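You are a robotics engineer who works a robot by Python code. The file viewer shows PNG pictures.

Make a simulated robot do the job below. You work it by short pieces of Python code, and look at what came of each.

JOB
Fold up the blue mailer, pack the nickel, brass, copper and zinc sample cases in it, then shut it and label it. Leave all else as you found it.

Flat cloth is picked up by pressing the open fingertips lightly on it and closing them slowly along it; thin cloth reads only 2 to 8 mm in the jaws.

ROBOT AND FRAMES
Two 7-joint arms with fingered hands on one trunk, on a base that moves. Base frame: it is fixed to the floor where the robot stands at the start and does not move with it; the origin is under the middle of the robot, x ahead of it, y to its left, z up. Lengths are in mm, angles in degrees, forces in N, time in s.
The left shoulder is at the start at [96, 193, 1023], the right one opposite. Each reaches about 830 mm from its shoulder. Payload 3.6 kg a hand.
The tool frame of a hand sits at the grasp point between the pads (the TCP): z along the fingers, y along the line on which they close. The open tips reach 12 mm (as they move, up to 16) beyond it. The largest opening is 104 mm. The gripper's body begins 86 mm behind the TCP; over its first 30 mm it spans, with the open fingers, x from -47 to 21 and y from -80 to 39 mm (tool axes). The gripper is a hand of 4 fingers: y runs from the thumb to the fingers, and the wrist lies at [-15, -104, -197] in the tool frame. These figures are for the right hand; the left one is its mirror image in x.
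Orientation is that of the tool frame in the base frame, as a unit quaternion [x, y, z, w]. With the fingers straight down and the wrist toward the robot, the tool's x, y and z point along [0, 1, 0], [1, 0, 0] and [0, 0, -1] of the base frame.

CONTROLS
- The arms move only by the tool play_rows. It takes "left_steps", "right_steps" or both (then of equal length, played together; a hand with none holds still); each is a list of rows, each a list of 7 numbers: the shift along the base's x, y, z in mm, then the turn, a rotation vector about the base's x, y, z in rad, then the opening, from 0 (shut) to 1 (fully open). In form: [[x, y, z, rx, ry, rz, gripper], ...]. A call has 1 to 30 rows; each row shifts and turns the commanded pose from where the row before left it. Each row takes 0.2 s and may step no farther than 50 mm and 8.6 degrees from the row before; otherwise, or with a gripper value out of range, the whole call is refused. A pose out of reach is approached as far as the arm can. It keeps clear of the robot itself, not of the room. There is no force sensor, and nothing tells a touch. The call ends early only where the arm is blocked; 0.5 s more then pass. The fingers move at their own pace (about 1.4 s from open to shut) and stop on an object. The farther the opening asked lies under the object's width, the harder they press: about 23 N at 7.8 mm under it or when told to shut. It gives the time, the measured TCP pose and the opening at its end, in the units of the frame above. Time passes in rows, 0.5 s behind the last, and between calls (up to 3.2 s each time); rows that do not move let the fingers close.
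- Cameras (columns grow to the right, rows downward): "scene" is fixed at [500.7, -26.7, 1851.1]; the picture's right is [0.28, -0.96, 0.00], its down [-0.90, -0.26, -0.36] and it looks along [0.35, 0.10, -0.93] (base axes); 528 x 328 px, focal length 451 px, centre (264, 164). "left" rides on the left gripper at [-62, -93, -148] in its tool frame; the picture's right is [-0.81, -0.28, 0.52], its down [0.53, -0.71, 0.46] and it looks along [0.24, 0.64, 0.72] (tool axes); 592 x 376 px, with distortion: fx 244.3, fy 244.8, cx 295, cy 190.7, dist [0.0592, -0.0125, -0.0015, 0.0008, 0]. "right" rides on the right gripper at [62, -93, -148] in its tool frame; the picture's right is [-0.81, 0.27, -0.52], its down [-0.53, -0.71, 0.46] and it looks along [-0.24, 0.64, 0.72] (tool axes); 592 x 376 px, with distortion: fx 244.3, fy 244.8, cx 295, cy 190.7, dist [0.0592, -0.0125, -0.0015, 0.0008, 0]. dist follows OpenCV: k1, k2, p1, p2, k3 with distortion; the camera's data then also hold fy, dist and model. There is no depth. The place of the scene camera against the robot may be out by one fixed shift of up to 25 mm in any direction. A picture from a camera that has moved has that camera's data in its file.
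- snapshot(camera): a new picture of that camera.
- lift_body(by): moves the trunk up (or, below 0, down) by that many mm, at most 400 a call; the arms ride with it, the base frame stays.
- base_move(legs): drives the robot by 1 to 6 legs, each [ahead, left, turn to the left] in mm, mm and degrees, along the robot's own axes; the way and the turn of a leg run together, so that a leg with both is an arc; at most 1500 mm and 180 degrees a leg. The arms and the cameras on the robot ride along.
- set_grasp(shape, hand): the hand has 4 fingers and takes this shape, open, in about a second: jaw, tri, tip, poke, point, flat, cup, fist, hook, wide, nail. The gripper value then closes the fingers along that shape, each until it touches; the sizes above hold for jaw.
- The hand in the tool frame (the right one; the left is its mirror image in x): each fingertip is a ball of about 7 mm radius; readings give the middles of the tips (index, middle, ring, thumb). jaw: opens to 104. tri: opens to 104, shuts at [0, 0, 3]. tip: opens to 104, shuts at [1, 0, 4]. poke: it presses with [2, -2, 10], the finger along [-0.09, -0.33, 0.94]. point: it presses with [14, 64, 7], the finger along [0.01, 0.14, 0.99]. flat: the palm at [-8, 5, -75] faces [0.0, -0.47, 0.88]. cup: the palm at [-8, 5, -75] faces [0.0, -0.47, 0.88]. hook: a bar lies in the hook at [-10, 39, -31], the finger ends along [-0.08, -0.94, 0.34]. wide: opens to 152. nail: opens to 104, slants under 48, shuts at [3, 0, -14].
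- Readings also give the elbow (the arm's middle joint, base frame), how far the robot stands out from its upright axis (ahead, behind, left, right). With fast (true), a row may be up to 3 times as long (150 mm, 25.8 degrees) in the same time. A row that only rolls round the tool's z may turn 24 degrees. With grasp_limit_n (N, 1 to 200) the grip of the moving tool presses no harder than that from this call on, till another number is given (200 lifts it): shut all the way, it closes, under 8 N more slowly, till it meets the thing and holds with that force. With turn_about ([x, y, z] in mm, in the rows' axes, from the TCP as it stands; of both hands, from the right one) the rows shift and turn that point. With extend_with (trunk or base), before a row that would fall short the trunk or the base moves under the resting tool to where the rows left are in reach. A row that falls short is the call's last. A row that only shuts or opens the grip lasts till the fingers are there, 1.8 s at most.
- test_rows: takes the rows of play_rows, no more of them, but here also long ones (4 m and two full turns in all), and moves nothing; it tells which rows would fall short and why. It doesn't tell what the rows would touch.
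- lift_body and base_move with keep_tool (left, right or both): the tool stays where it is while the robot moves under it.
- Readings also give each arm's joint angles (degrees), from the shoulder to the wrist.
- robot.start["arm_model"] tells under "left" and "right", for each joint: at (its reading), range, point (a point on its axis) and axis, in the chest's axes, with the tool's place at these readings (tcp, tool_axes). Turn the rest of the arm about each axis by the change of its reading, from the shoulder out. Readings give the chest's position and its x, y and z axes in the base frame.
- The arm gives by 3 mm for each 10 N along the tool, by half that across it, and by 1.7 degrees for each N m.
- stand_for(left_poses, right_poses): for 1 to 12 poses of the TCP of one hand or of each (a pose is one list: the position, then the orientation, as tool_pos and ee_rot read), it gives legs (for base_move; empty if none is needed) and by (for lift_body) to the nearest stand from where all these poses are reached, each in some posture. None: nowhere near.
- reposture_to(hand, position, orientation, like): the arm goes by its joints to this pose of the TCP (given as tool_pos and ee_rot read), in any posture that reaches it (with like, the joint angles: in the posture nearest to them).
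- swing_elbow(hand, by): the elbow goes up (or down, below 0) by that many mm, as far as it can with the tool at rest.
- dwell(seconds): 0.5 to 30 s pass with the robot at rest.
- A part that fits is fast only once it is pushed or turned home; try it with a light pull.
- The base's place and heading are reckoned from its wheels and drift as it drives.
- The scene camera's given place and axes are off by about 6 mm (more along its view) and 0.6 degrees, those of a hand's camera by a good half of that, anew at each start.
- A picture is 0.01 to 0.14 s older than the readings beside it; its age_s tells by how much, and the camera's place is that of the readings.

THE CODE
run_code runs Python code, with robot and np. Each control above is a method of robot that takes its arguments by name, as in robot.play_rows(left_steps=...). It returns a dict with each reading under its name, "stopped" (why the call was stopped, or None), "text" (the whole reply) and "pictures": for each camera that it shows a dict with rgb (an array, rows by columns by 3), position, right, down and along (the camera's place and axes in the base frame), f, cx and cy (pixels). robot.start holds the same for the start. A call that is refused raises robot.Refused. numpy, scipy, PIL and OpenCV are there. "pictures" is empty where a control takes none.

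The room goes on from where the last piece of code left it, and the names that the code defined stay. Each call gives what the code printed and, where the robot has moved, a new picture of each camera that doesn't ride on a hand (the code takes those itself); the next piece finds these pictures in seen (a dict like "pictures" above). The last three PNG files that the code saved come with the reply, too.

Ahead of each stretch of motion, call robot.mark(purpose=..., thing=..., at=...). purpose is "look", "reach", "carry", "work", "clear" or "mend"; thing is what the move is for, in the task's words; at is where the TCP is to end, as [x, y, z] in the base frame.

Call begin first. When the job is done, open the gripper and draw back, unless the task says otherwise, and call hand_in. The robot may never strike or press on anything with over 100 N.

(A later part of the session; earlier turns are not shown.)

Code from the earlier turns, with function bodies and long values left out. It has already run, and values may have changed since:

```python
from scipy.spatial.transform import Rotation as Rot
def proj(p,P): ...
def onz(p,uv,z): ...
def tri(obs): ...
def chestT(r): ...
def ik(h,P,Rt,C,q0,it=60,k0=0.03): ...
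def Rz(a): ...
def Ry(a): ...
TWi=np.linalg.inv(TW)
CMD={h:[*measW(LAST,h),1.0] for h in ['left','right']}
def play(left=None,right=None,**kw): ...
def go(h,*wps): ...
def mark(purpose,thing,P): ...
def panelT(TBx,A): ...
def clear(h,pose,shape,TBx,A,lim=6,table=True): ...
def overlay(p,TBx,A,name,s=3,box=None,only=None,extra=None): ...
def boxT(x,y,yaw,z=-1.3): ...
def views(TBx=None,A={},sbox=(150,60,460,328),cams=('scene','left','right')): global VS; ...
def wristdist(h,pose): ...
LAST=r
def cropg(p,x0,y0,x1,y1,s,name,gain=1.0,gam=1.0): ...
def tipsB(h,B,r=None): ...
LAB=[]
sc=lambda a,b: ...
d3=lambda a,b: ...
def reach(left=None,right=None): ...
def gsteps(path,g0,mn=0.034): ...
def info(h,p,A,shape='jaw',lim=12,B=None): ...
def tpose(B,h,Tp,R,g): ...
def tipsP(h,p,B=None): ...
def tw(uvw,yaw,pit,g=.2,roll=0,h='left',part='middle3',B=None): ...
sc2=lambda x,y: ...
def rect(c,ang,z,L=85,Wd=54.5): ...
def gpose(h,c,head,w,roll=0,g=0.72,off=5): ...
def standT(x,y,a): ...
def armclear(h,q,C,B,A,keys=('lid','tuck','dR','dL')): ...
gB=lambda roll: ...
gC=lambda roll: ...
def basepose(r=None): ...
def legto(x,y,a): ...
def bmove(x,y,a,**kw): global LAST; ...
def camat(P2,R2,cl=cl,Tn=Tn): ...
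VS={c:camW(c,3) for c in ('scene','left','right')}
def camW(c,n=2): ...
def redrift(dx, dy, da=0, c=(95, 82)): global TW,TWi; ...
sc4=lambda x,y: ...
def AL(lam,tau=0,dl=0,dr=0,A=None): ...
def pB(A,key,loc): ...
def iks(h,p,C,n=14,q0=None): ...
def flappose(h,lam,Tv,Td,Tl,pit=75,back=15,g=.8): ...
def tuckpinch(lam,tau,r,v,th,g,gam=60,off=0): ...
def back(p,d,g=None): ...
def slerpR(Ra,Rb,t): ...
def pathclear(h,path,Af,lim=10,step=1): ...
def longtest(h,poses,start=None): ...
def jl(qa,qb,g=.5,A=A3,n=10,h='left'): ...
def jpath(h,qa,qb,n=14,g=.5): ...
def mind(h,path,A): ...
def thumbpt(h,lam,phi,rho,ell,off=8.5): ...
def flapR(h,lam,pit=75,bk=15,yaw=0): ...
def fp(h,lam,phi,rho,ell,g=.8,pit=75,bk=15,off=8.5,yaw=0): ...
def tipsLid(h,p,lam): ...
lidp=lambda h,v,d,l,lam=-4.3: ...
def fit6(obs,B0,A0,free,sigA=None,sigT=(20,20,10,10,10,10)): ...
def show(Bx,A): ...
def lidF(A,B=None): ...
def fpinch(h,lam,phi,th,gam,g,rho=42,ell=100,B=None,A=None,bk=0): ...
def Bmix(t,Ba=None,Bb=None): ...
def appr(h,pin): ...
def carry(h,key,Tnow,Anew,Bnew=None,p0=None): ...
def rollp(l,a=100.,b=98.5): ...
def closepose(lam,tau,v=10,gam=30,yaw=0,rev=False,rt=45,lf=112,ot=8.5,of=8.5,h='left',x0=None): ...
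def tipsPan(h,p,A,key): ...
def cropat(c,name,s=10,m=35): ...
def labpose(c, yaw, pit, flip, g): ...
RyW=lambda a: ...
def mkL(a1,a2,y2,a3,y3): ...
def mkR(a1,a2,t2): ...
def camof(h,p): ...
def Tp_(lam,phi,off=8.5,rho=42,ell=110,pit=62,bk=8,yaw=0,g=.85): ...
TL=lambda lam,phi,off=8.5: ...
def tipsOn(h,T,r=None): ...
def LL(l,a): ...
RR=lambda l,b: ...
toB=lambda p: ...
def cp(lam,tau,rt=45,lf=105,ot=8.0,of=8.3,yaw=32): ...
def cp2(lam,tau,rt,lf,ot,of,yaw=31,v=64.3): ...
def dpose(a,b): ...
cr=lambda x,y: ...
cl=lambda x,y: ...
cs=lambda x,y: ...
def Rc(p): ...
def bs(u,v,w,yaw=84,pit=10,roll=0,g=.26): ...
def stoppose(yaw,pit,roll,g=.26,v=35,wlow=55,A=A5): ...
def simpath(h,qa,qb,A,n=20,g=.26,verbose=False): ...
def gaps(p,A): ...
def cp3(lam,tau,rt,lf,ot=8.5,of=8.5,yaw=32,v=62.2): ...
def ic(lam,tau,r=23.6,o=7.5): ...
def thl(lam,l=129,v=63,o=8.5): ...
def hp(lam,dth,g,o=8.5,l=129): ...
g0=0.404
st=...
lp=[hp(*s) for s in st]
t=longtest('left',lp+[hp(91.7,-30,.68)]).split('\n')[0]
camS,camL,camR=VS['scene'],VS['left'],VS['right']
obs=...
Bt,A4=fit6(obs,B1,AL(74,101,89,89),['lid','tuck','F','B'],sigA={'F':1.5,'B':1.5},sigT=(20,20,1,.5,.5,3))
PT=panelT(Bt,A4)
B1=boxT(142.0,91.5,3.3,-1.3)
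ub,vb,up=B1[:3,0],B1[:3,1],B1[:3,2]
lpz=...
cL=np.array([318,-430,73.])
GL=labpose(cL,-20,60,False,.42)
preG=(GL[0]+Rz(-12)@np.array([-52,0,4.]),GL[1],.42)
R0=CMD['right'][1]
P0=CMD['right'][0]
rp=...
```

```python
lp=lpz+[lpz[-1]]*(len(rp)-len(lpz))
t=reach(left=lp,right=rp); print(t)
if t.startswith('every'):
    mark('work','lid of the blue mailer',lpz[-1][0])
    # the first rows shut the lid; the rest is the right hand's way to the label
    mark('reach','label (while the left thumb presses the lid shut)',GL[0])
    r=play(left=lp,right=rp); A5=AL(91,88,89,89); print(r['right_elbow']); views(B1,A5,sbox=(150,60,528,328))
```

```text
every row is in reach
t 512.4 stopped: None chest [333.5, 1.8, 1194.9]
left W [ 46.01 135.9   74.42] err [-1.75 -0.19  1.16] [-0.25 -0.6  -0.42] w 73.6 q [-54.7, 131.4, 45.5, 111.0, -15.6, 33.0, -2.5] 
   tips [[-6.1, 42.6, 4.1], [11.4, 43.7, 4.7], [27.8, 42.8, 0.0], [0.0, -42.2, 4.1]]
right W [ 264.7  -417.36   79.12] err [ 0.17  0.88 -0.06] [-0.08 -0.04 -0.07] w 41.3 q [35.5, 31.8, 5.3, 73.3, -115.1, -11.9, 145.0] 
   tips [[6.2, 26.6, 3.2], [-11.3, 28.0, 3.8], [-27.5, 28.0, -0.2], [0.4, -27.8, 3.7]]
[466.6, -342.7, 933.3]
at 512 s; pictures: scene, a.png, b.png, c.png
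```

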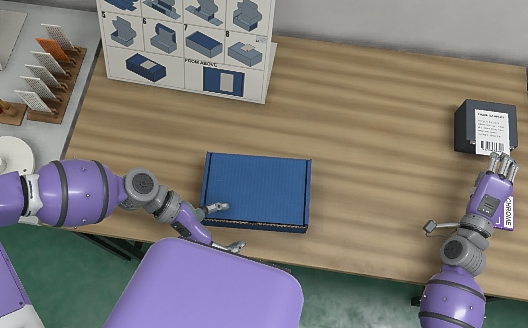

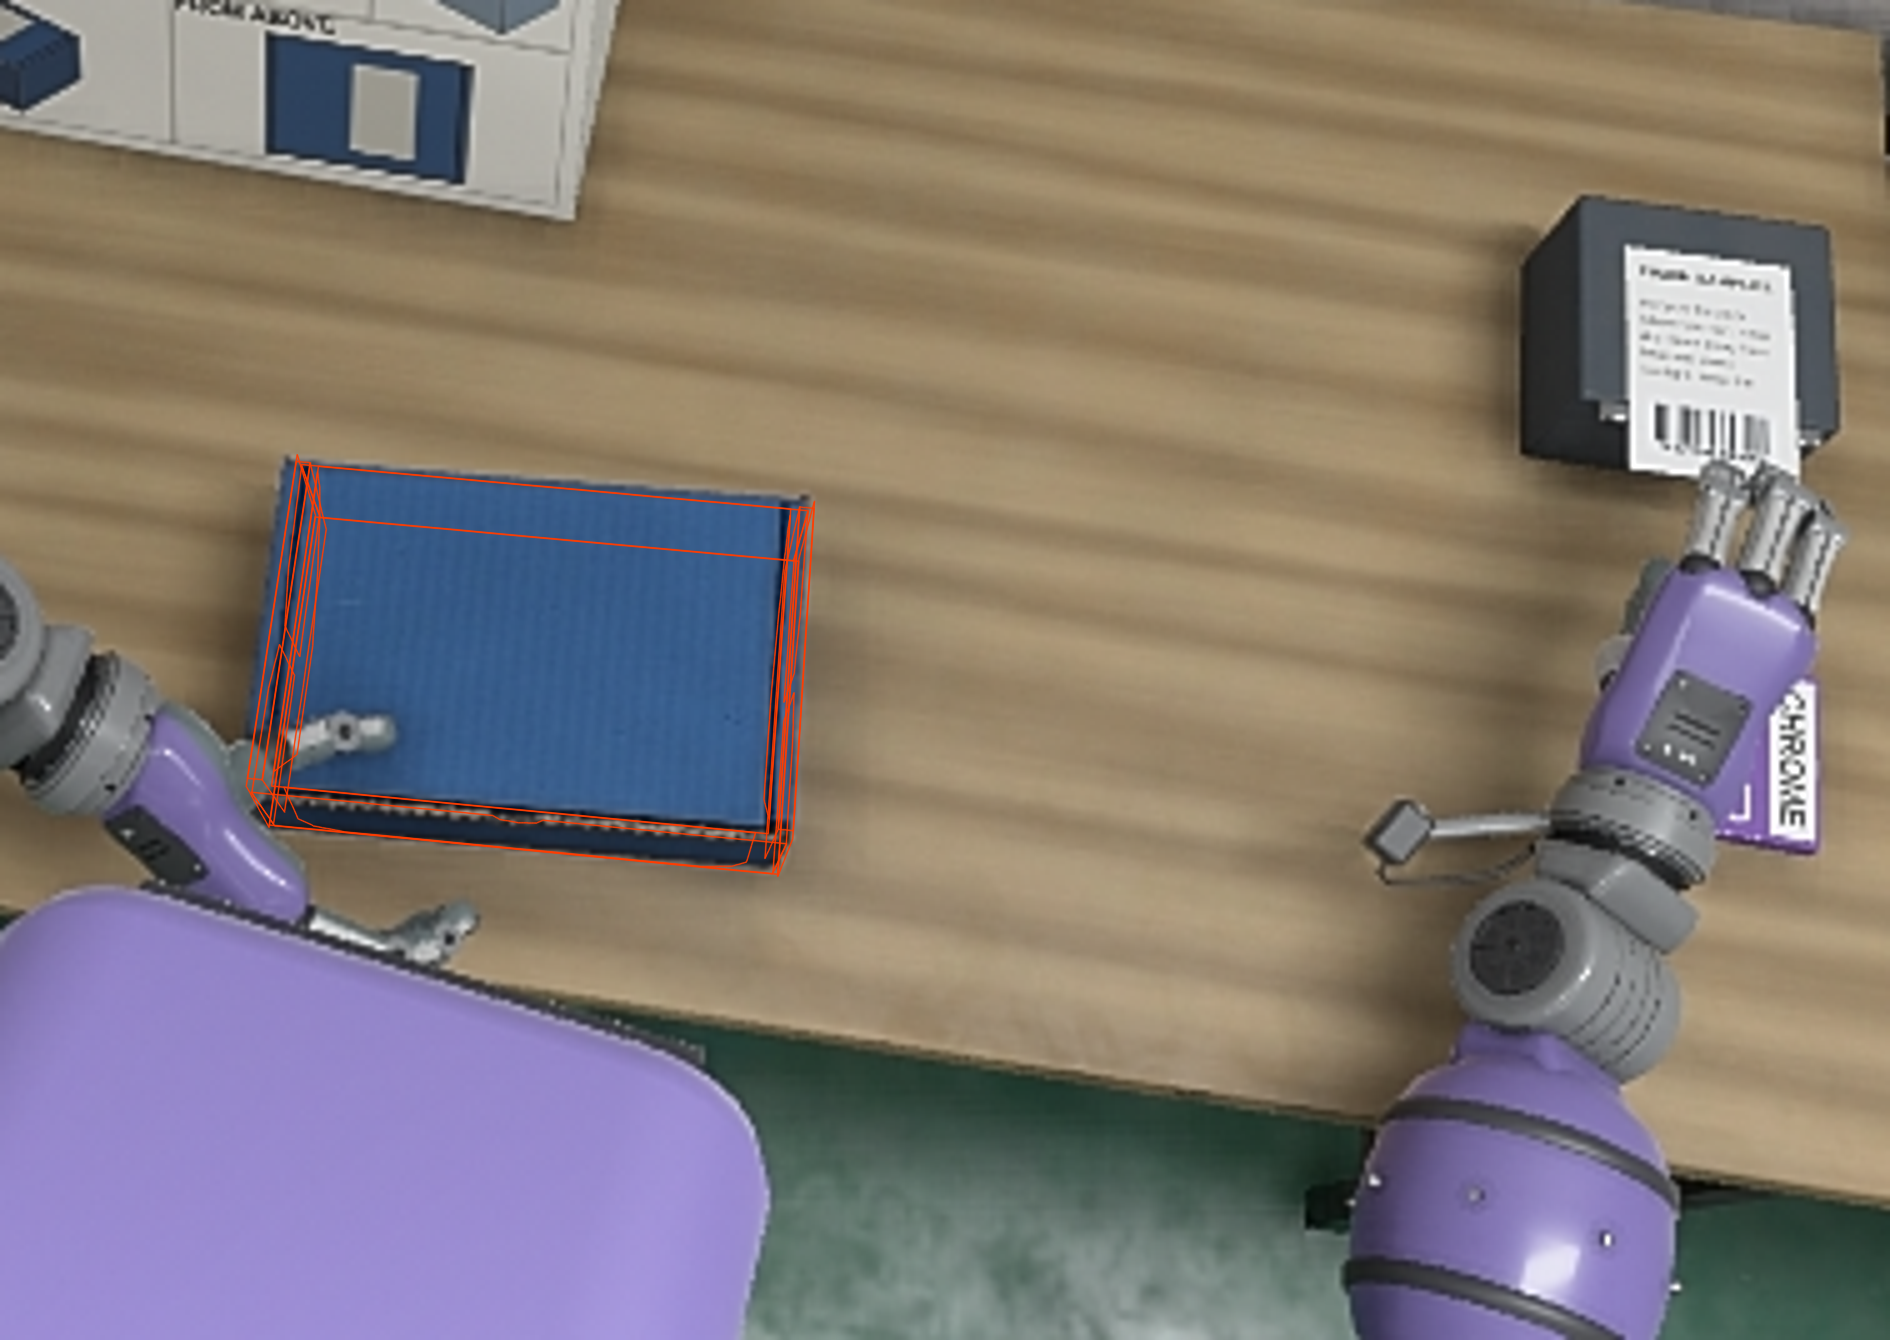

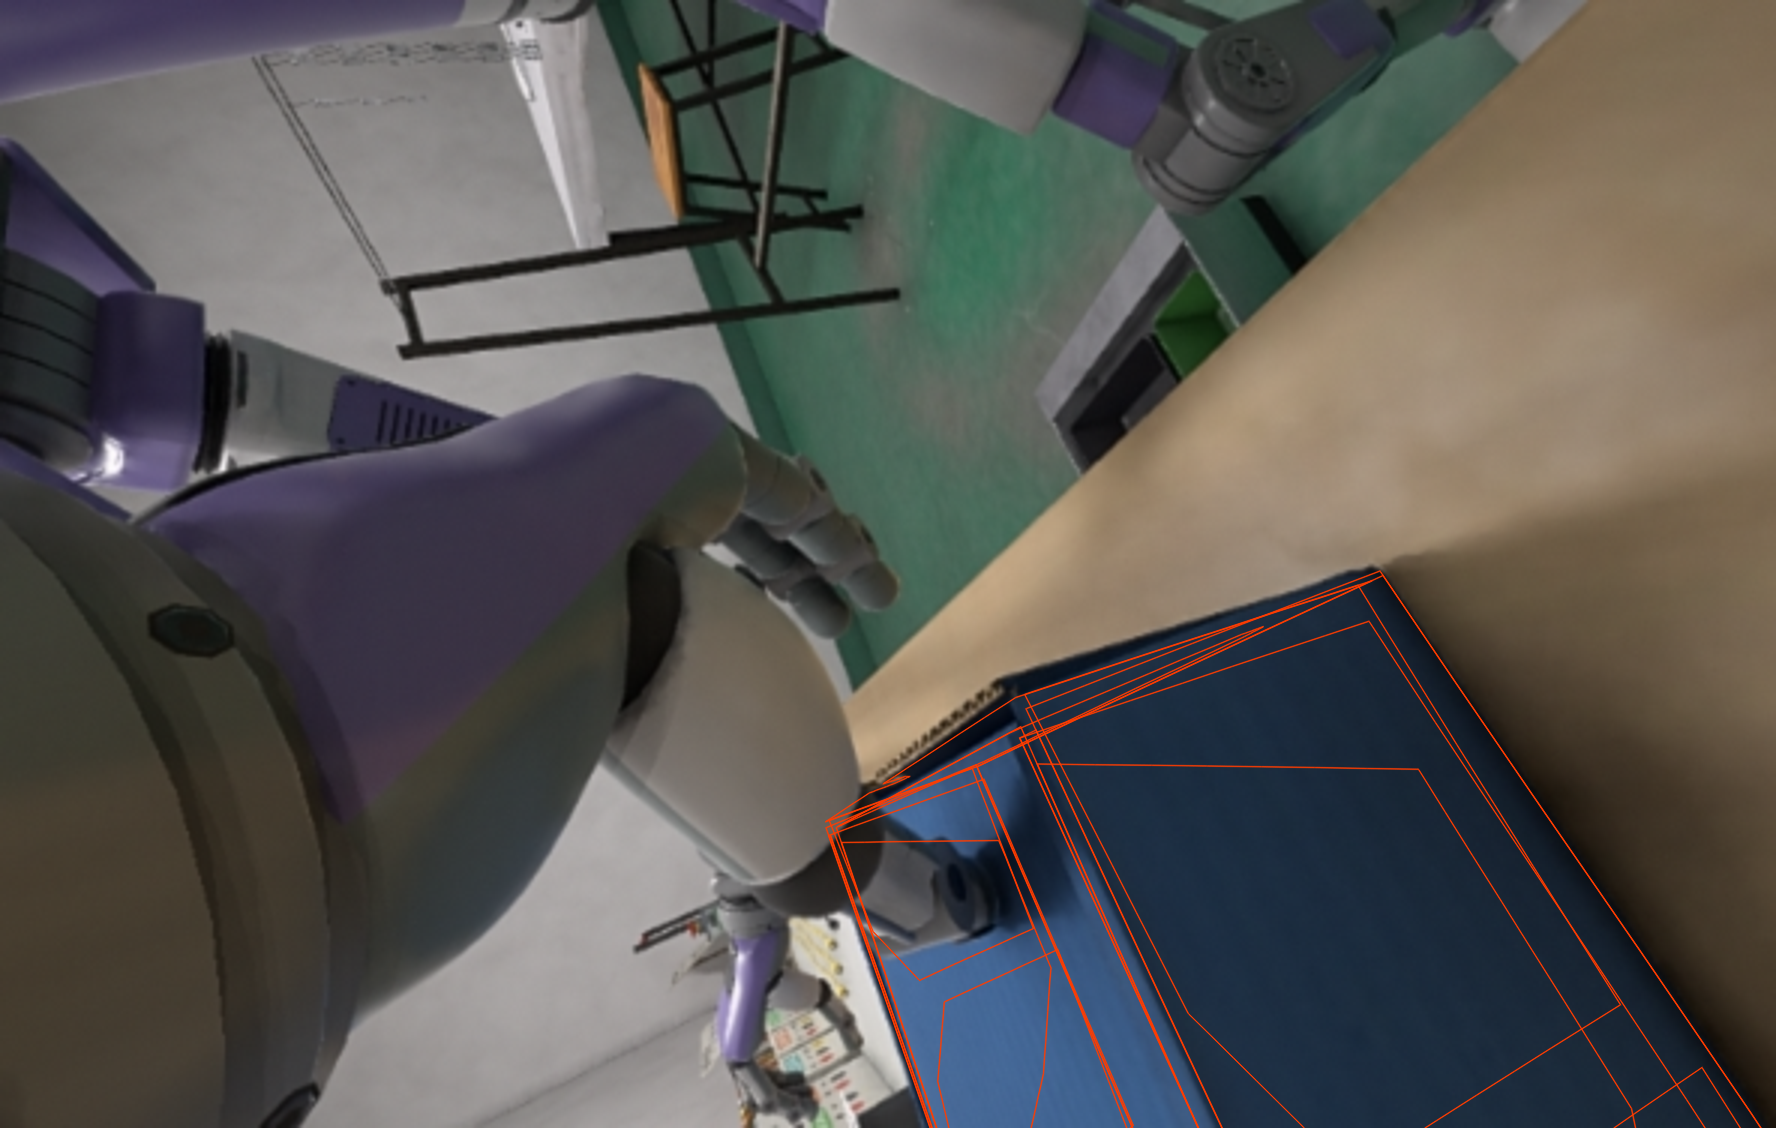

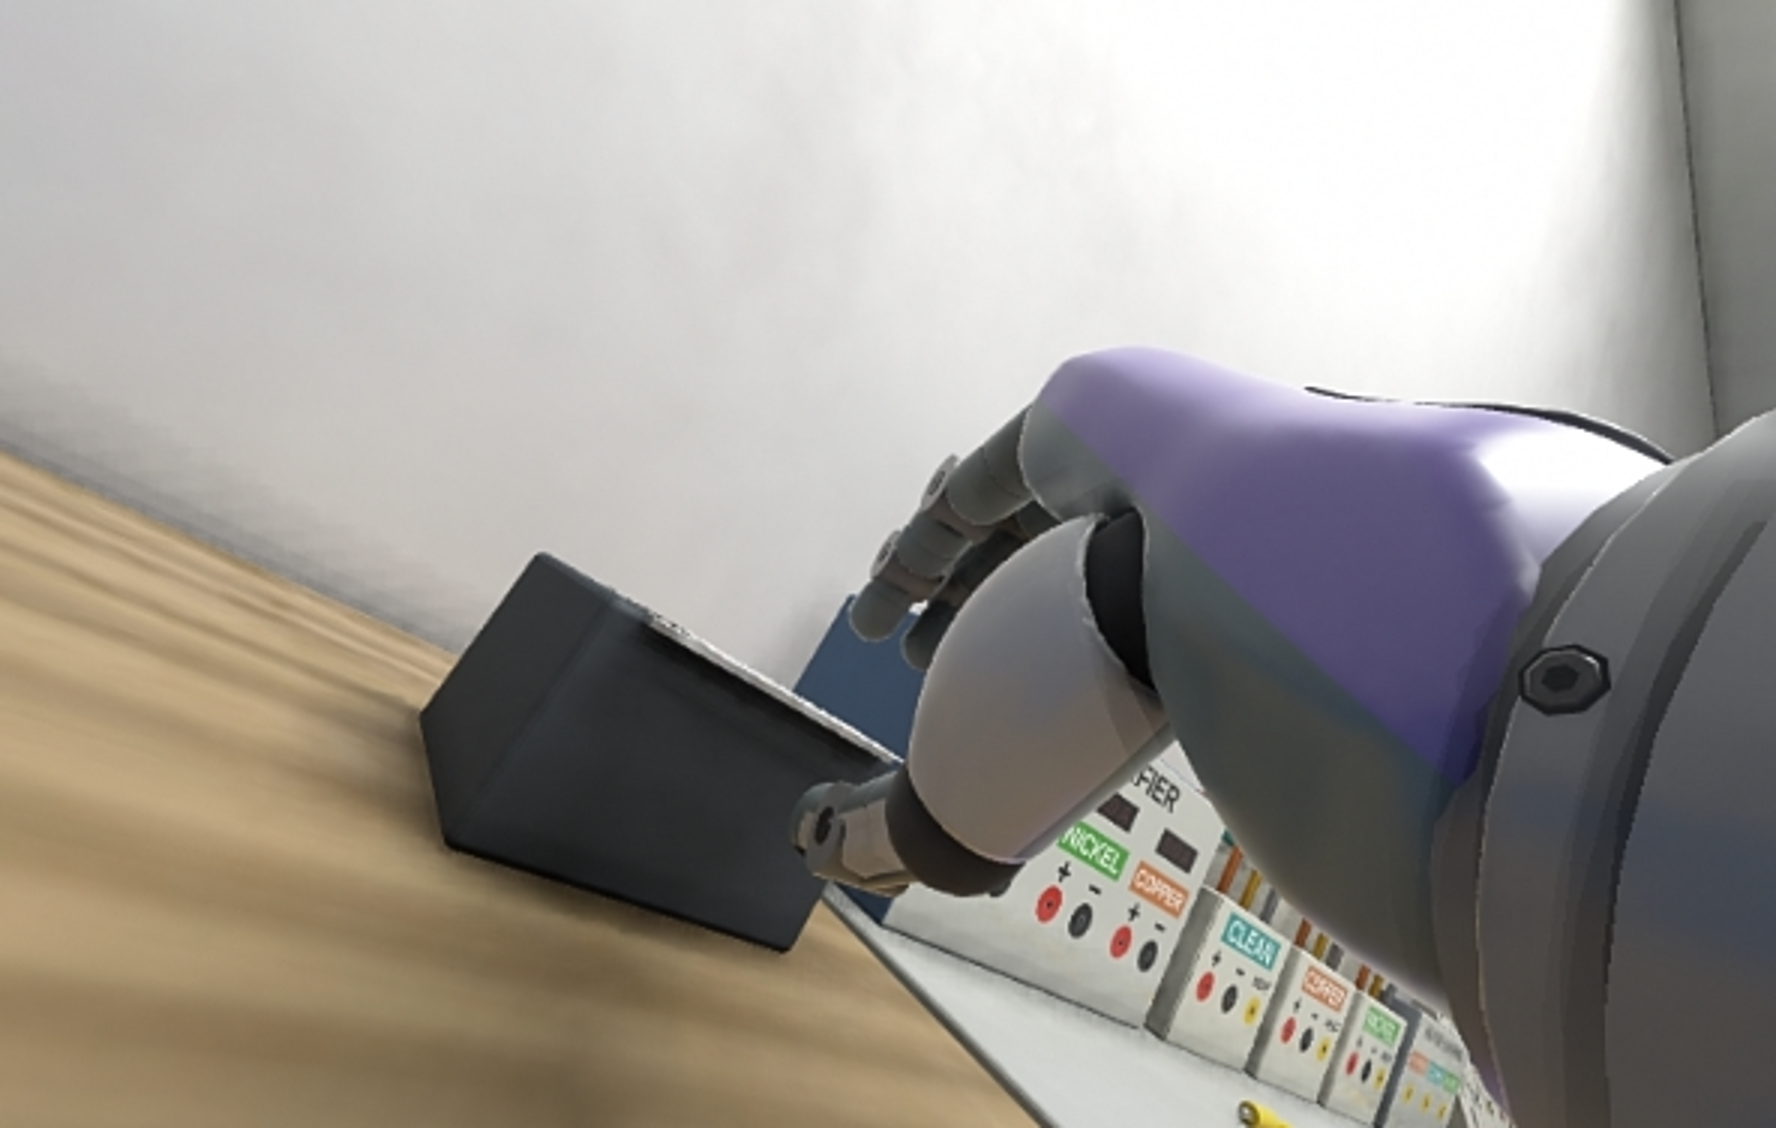

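```python
camS,camL,camR=VS['scene'],VS['left'],VS['right']
dispP=[np.array([[332,-367,73],[446,-367,73],[446,-492,73],[332,-492,73.]]),np.array([[332,-367,-3],[446,-367,-3],[446,-492,-3],[332,-492,-3.]])]
overlay(camR,None,{},'a.png',s=9,box=(130,170,320,330),extra=[np.array(LAB)]+dispP)
cropg(camR,170,175,310,270,12,'b.png',1.3,.7)
print(camR['position'])
cropg(camS,440,90,528,175,14,'c.png',1.2,.8)
```

```text
[ 123.77 -305.6    73.25]
at 512 s; pictures: a.png, b.png, c.png
```

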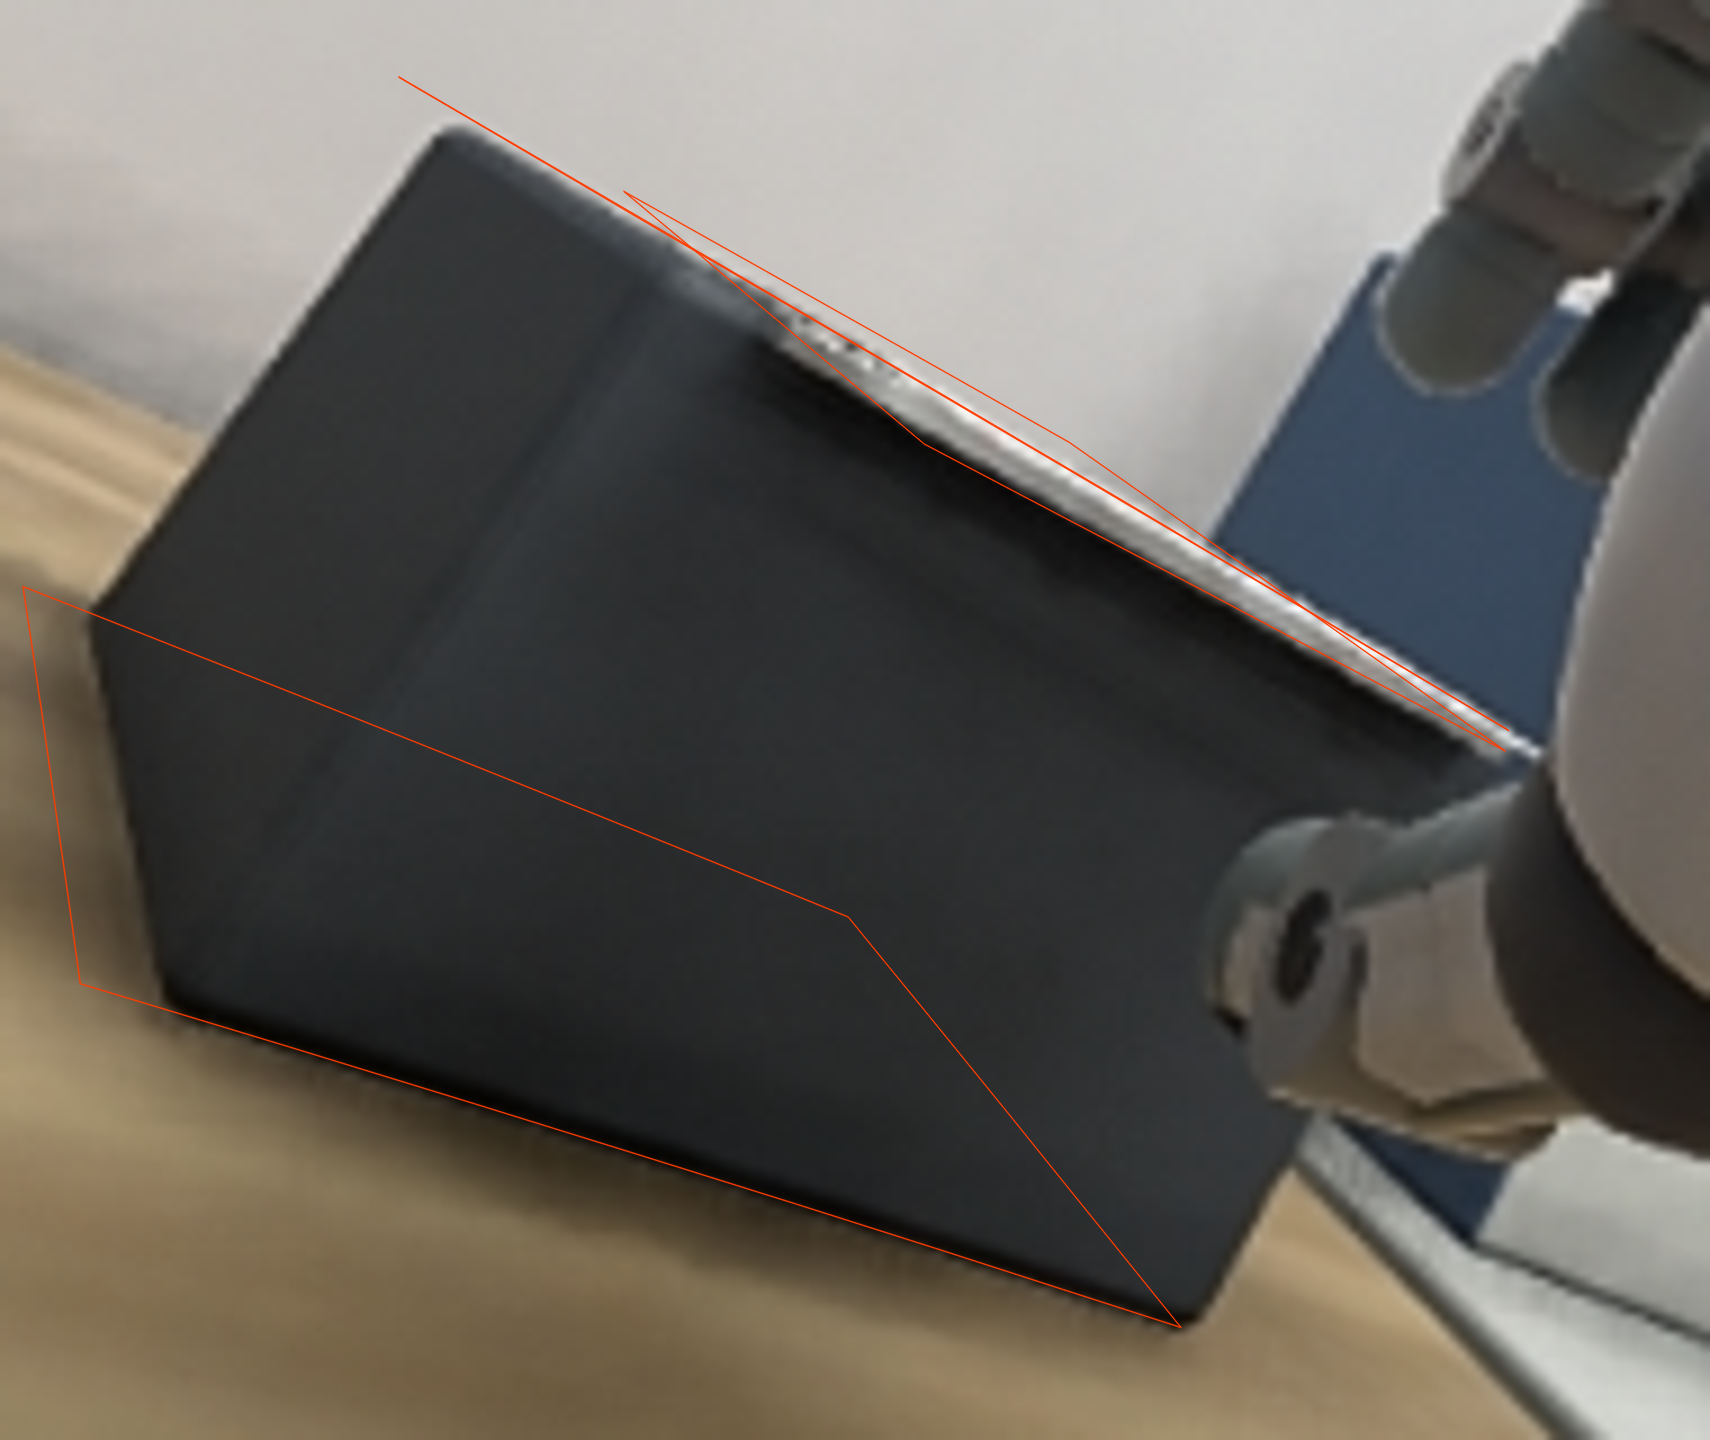

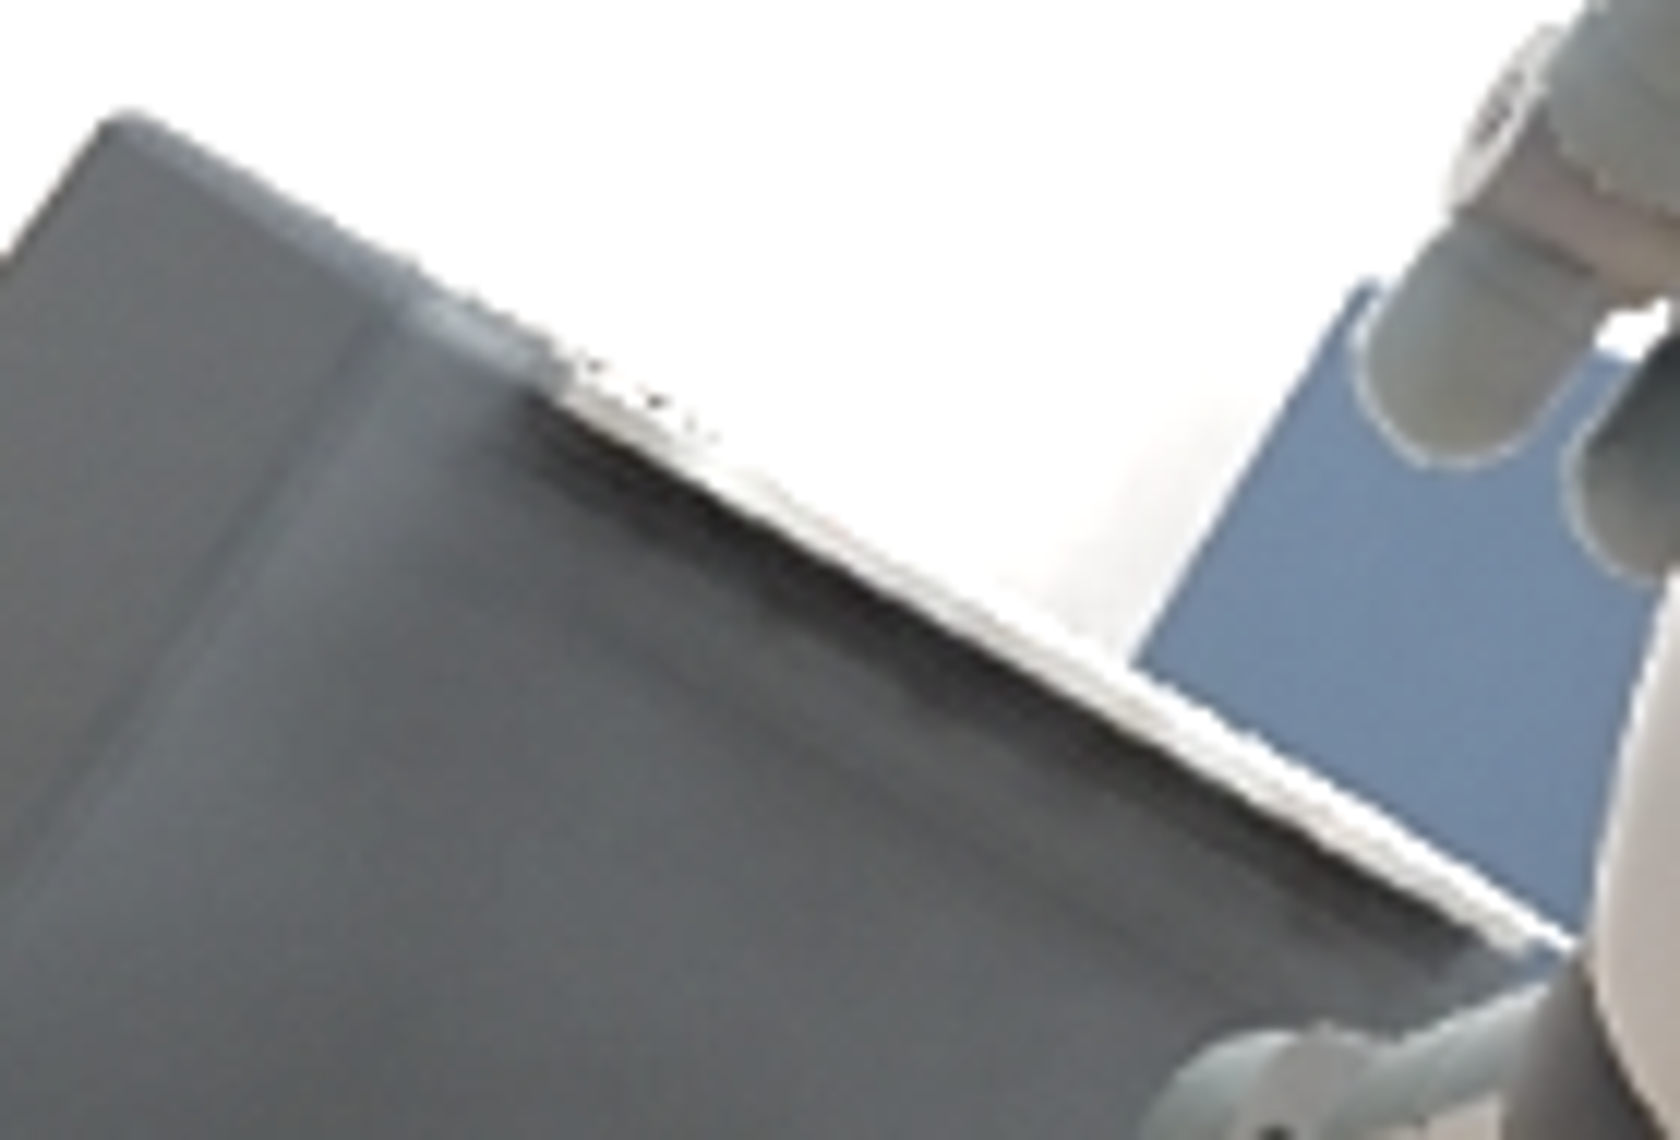

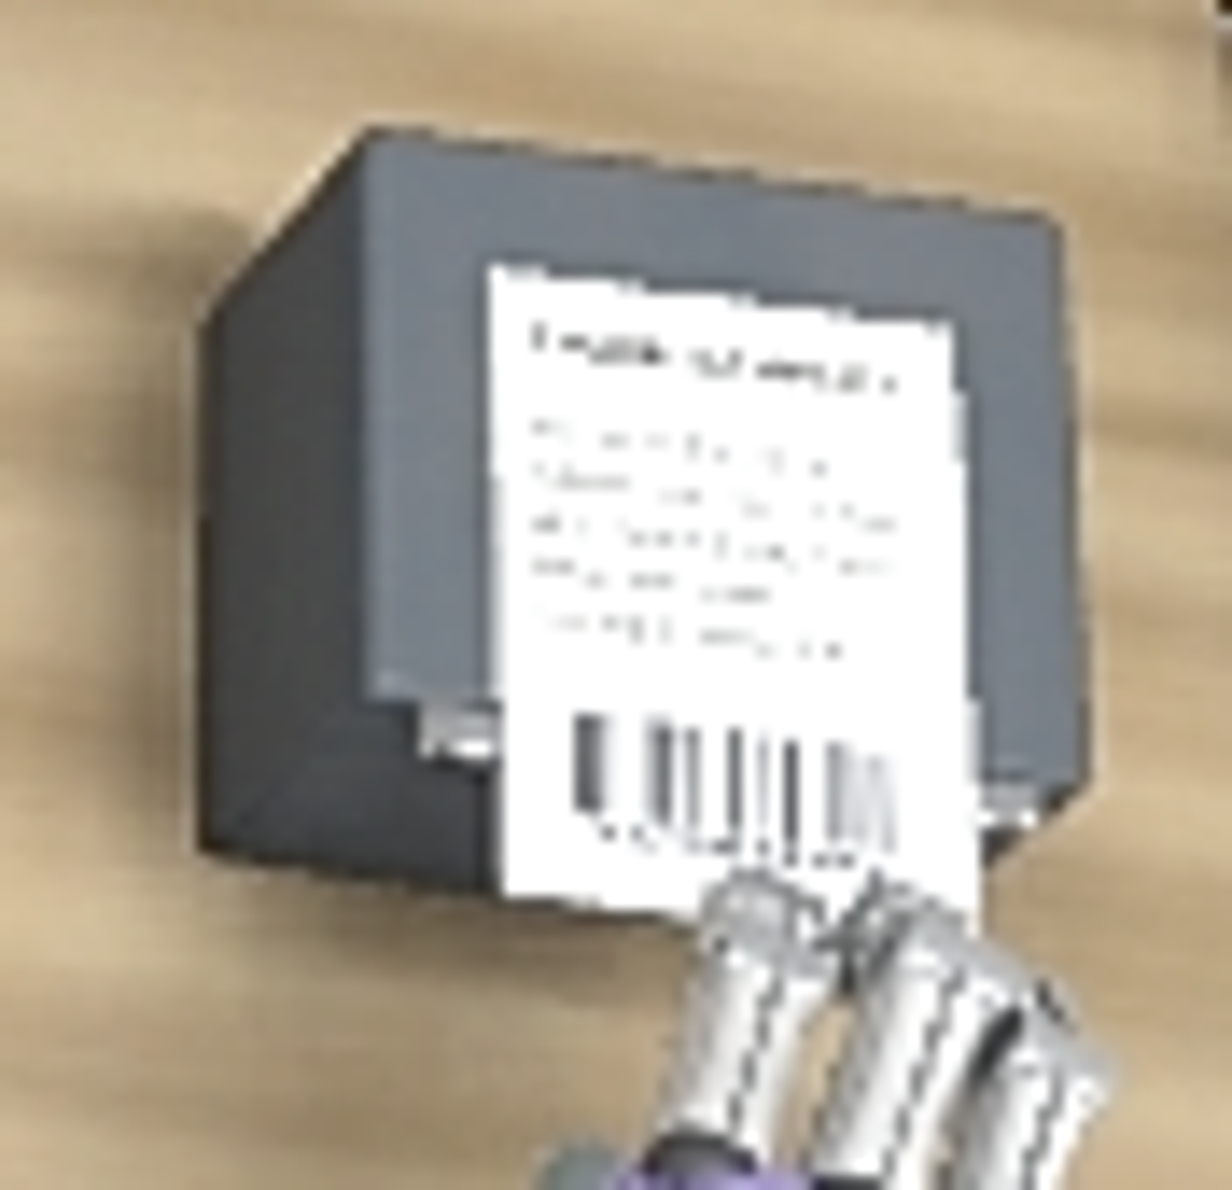

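```python
ca=lambda x,y:(130+x/9,170+y/9); cc=lambda x,y:(440+x/14,90+y/14)
for nm,a,b in [('front-left-bottom',ca(160,1003),cc(200,850)),('back-left-bottom',ca(88,612),cc(200,320)),('back-left-top',ca(448,122),cc(368,128)),('front-left-top',ca(672,262),cc(372,695)),('peel left',ca(785,330),cc(425,755))]:
    try: print(nm,tri([(camR,a),(camS,b)]))
    except Exception as e: print(nm,e)
print('R on table',onz(camR,ca(160,1003),-3.1),onz(camR,ca(1190,1335),-3.1),onz(camR,ca(88,612),-3.1))
print('S on table',onz(camS,cc(200,850),-3.1),onz(camS,cc(200,320),-3.1))
for z in (71,73,75): print(z,[np.round(onz(camS,cc(*p),z)[:2],1).tolist() for p in [(490,262),(953,322),(983,952),(503,895),(425,755),(1035,828),(372,695),(1092,780)]])
t=tipsB('right',np.eye(4)); print(t.round(1)); print(((proj(camS,t)-[440,90])*14).round(0))
```

```text
front-left-bottom (array([ 340.11, -374.29,   -5.95]), [1.739886248987993, 1.7398862489879796])
back-left-bottom (array([ 445.71, -372.93,   -3.45]), [1.9466337224244519, 1.9466337224244434])
back-left-top (array([ 444.19, -372.91,   70.64]), [1.973322658225906, 1.9733226582259022])
front-left-top (array([ 335.68, -372.93,   70.63]), [1.743386811936789, 1.7433868119367253])
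peel left (array([ 325.91, -381.8 ,   70.51]), [1.952495304263146, 1.9524953042632094])
R on table [[ 333.18 -373.79   -3.1 ]] [[ 330.99 -492.93   -3.1 ]] [[ 446.32 -374.96   -3.1 ]]
S on table [[ 338.89 -371.39   -3.1 ]] [[ 445.45 -370.74   -3.1 ]]
71 [[[420.9, -391.2, 71.0]], [[421.4, -468.9, 71.0]], [[304.6, -469.6, 71.0]], [[302.7, -392.1, 71.0]], [[326.1, -379.6, 71.0]], [[328.4, -478.9, 71.0]], [[335.8, -371.0, 71.0]], [[338.6, -488.6, 71.0]]]
73 [[[419.7, -390.3, 73.0]], [[420.2, -467.9, 73.0]], [[303.6, -468.6, 73.0]], [[301.7, -391.3, 73.0]], [[325.1, -378.8, 73.0]], [[327.3, -477.9, 73.0]], [[334.8, -370.2, 73.0]], [[337.6, -487.5, 73.0]]]
75 [[[418.5, -389.5, 75.0]], [[419.0, -466.9, 75.0]], [[302.7, -467.6, 75.0]], [[300.8, -390.4, 75.0]], [[324.1, -377.9, 75.0]], [[326.3, -476.8, 75.0]], [[333.7, -369.3, 75.0]], [[336.5, -486.4, 75.0]]]
[[ 281.9 -417.   100.6]
 [ 277.  -433.9  101.5]
 [ 268.2 -447.9  103.5]
 [ 254.8 -413.3   53.2]]
[[ 745.  966.]
 [ 857. 1008.]
 [ 956. 1068.]
 [ 590. 1221.]]
at 512 s; pictures: none, as the robot has not moved
```

```python
obs=[(camL,'F',[-154.7,116.5,0],d3(1005,685)),(camL,'base',[-79,120.5,-1.5],d3(1378,566)),(camL,'oL',[-77.5,196.5,-1.5],d3(1030,703)),
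(camS,'oL',[77.5,196.5,-1.5],sc(287,456)),(camS,'oR',[77.5,-196.5,-1.5],sc(811,494)),(camS,'base',[-79,-120.5,0],sc(776,872)),(camS,'F',[-154.7,-116.5,0],sc(785,838))]
Bt,A4=fit6(obs,B1,AL(91,88,89,89),['F'],sigA={'F':5},sigT=(20,20,1,.3,.3,3)); print(Bt.round(3))
print(tipsB('left',B1).round(1),tipsP('left',CMD['left']).round(1))
Tn=tipsP('left',CMD['left'])[3]; Rn=B1[:3,:3].T@CMD['left'][1]
def fw(dth,g): return tpose(B1,'left',Tn,Ry(-dth)@Rn,g)
for dth,g in [(0,.68),(5,.6),(10,.5),(12,.42),(12,.36),(12,.32),(18,.36),(6,.32)]:
    p=fw(dth,g); print(dth,g,tipsP('left',p)[:3].round(0).tolist(),clear('left',p,'jaw',B1,{**AL(91.7,88,89,89),'F':89},lim=12),longtest('left',[p]).split('\n')[0][:60])
# can the left hand reach the label's far end in its present posture?
qL=np.array(LAST['left_joint angles']); C=TWi@chestT(LAST)
for yaw in (-130,-110,-90,-70,-50):
  for pit in (15,35,50):
    p=tw((45,-20,88),yaw,pit,.05,h='left',part='index3'); q,e,m=ik('left',p[0],p[1],C,qL,it=100)
    print(yaw,pit,q.round(0),np.round(e),round(m),'wd',wristdist('left',p))
```

```text
d [ 1.3  0.2  0.2 -0.1 -0.1  1.2] {'F': 86.6} lam 91.0 res [0.5, -0.2, 0.8, -2.0, -1.4, 0.9, 0.3, 0.4, 0.5, 0.2, 1.6, -0.5, 0.9, -0.0]
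 base corners [[75.4, -32.9, -1.0], [230.0, -20.7, -0.9], [211.2, 216.6, -1.3], [56.7, 204.3, -1.4]]
[[  1.    -0.08  -0.   143.31]
 [  0.08   1.     0.    91.82]
 [  0.    -0.     1.    -1.14]
 [  0.     0.     0.     1.  ]]
[[-131.5   35.2   61.7]
 [-130.6   24.1   75.2]
 [-130.1   18.1   91.2]
 [ -52.9   62.    80. ]] [[-129.    35.6   61.4]
 [-127.7   25.2   74.5]
 [-128.4   18.1   90.2]
 [ -52.5   63.    79.6]]
0 0.68 [[-129.0, 36.0, 61.0], [-128.0, 25.0, 74.0], [-128.0, 18.0, 90.0]] {'lid': (-3.6, 'th3', 'out')} every row is in reach
5 0.6 [[-120.0, 39.0, 57.0], [-119.0, 28.0, 70.0], [-121.0, 21.0, 85.0]] {'lid': (-3.6, 'th3', 'out')} every row is in reach
10 0.5 [[-108.0, 42.0, 54.0], [-109.0, 32.0, 67.0], [-113.0, 25.0, 83.0]] {'lid': (-3.6, 'th3', 'out')} every row is in reach
12 0.42 [[-100.0, 45.0, 55.0], [-102.0, 35.0, 68.0], [-106.0, 28.0, 83.0]] {'lid': (-3.6, 'th3', 'out')} every row is in reach
12 0.36 [[-95.0, 48.0, 57.0], [-96.0, 37.0, 70.0], [-100.0, 30.0, 85.0]] {'F': (8.2, 'index3', 'out'), 'lid': (-3.6, 'th3', 'out'), 'tuck': (9.9, 'index3', 'out')} every row is in reach
12 0.32 [[-92.0, 49.0, 58.0], [-93.0, 39.0, 72.0], [-97.0, 32.0, 87.0]] {'F': (4.7, 'index3', 'out'), 'lid': (-3.6, 'th3', 'out'), 'tuck': (6.4, 'index3', 'out')} every row is in reach
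18 0.36 [[-93.0, 48.0, 53.0], [-95.0, 37.0, 66.0], [-101.0, 30.0, 80.0]] {'F': (5.7, 'index3', 'out'), 'lid': (-3.6, 'th3', 'out'), 'tuck': (7.3, 'index3', 'out')} every row is in reach
6 0.32 [[-94.0, 49.0, 63.0], [-94.0, 39.0, 76.0], [-96.0, 32.0, 91.0]] {'F': (6.2, 'middle3', 'out'), 'lid': (-3.6, 'th3', 'out'), 'tuck': (8.4, 'index3', 'out')} every row is in reach
-130 15 [-66. 147.  72.  44. -27.  83.  72.] [193.  21.] 0 wd 613
-130 35 [-66. 147.  61.  24.   0. 100.  60.] [261.  29.] 0 wd 653
-130 50 [-66. 147.  67.   2.  32. 115.  78.] [400.  46.] 0 wd 682
-110 15 [-66. 147.  71.  58. -25.  62.  85.] [112.  12.] 0 wd 564
-110 35 [-66. 147.  59.  46.   7.  75.  63.] [148.  15.] 0 wd 593
-110 50 [-66. 147.  50.  43.  27.  86.  53.] [168.  17.] 0 wd 619
-90 15 [-62. 147.  62.  76. -21.  36.  97.] [38.  4.] 0 wd 510
-90 35 [-66. 147.  55.  70.  20.  46.  58.] [36.  4.] 0 wd 527
-90 50 [-66. 147.  47.  62.  43.  63.  41.] [90.  9.] 0 wd 550
-70 15 [-51. 147.  46.  93.   6.   8.  89.] [31.  4.] 0 wd 457
-70 35 [-60. 146.  46.  92.  68.  26.  19.] [0. 0.] 1 wd 461
-70 50 [-66. 147.  43.  85.  74.  48.  11.] [9. 1.] 0 wd 482
-50 15 [-56. 146.  55. 105.  24. -21.  78.] [0. 0.] 1 wd 412
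-50 35 [-64. 142.  51. 107. -44. -30. 134.] [0. 0.] 2 wd 405
-50 50 [-66. 147.  42. 102. -67. -52. 154.] [3. 0.] 0 wd 424
at 512 s; pictures: scene
```

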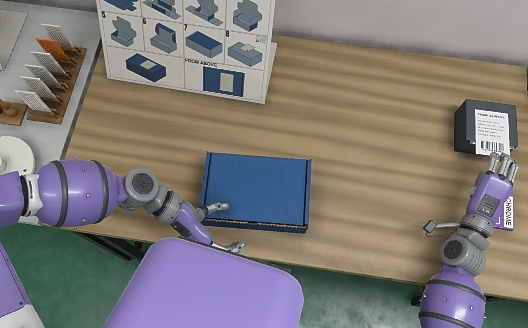

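```python
B1=boxT(143.3,91.8,4.4,-1.2); ub,vb,up=B1[:3,0],B1[:3,1],B1[:3,2]
Tn=tipsP('left',CMD['left'])[3]; Rn=B1[:3,:3].T@CMD['left'][1]; print(Tn)
st=[(2,.63),(6,.54),(10,.45),(13,.37),(14,.315),(14,.275),(14,.24)]
lp=[fw(*s) for s in st]; print([tipsP('left',p)[:2].round(0).tolist() for p in lp[-3:]], clear('left',lp[-1],'jaw',B1,{**AL(91.7,88,89,89),'F':89},lim=12))
cL=np.array([316.,-431,72.4]); GL=labpose(cL,-20,60,False,.25)
rp=gsteps(go('right',(GL[0]+[-14,3,1],GL[1],.3,4),(GL[0],GL[1],.22,3)),.4)
print([round(p[2],2) for p in rp],tipsP('right',(GL[0],GL[1],0),np.eye(4)).round(1))
lp+= [lp[-1]]; rp+=[(GL[0],GL[1],0.)]
t=reach(left=lp,right=rp); print(t)
if t.startswith('every'):
    mark('reach','label (left fingers square the front wall)',GL[0])
    r=play(left=lp,right=rp); A5={**AL(91,88,89,89),'F':88.5}; views(B1,A5,sbox=(150,60,528,328)); print(tipsB('right',np.eye(4)).round(1),tipsB('left',B1).round(1))
```

```text
[-52.55  63.8   79.49]
[[[-91.0, 51.0, 57.0], [-93.0, 40.0, 70.0]], [[-88.0, 52.0, 59.0], [-89.0, 42.0, 72.0]], [[-85.0, 53.0, 60.0], [-86.0, 43.0, 73.0]]] {'F': (-2.6, 'index3', 'out'), 'lid': (-3.7, 'th3', 'out'), 'tuck': (-0.8, 'index3', 'out')}
[0.4, 0.35, 0.35, 0.3, 0.3, 0.25, 0.25] [[ 322.  -426.8   78.6]
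 [ 316.2 -442.8   78.6]
 [ 307.9 -456.8   81.5]
 [ 312.1 -429.6   66.2]]
every row is in reach
t 515.7 stopped: None chest [333.4, 2.1, 1194.9]
left W [ 67.53 145.55  71.12] err [-0.92  0.07 -1.31] [ 0.11 -0.12 -0.14] w 28.2 q [-54.7, 128.8, 45.1, 113.7, -21.6, 23.8, -8.9] 
   tips [[-5.2, 21.7, 2.9], [10.8, 21.0, 2.7], [26.9, 18.2, -0.2], [2.9, -16.7, 1.9]]
right W [ 313.84 -430.69   77.12] err [ 0.45 -0.64  2.54] [-0.4  -0.18 -0.24] w 2.1 q [49.7, 36.0, -10.1, 55.4, -120.4, -19.3, 158.1] 
   tips [[7.1, 4.2, 2.8], [-11.3, 5.8, 4.2], [-27.5, 3.8, 1.5], [-0.2, -8.4, 1.3]]
[[ 320.5 -425.6   79.3]
 [ 316.1 -443.5   80.1]
 [ 307.3 -457.6   79.8]
 [ 310.9 -429.9   69.2]] [[-88.1  53.   58.7]
 [-89.3  43.8  71.8]
 [-90.   37.2  87. ]
 [-56.4  62.   79.9]]
at 516 s; pictures: scene, a.png, b.png, c.png
```

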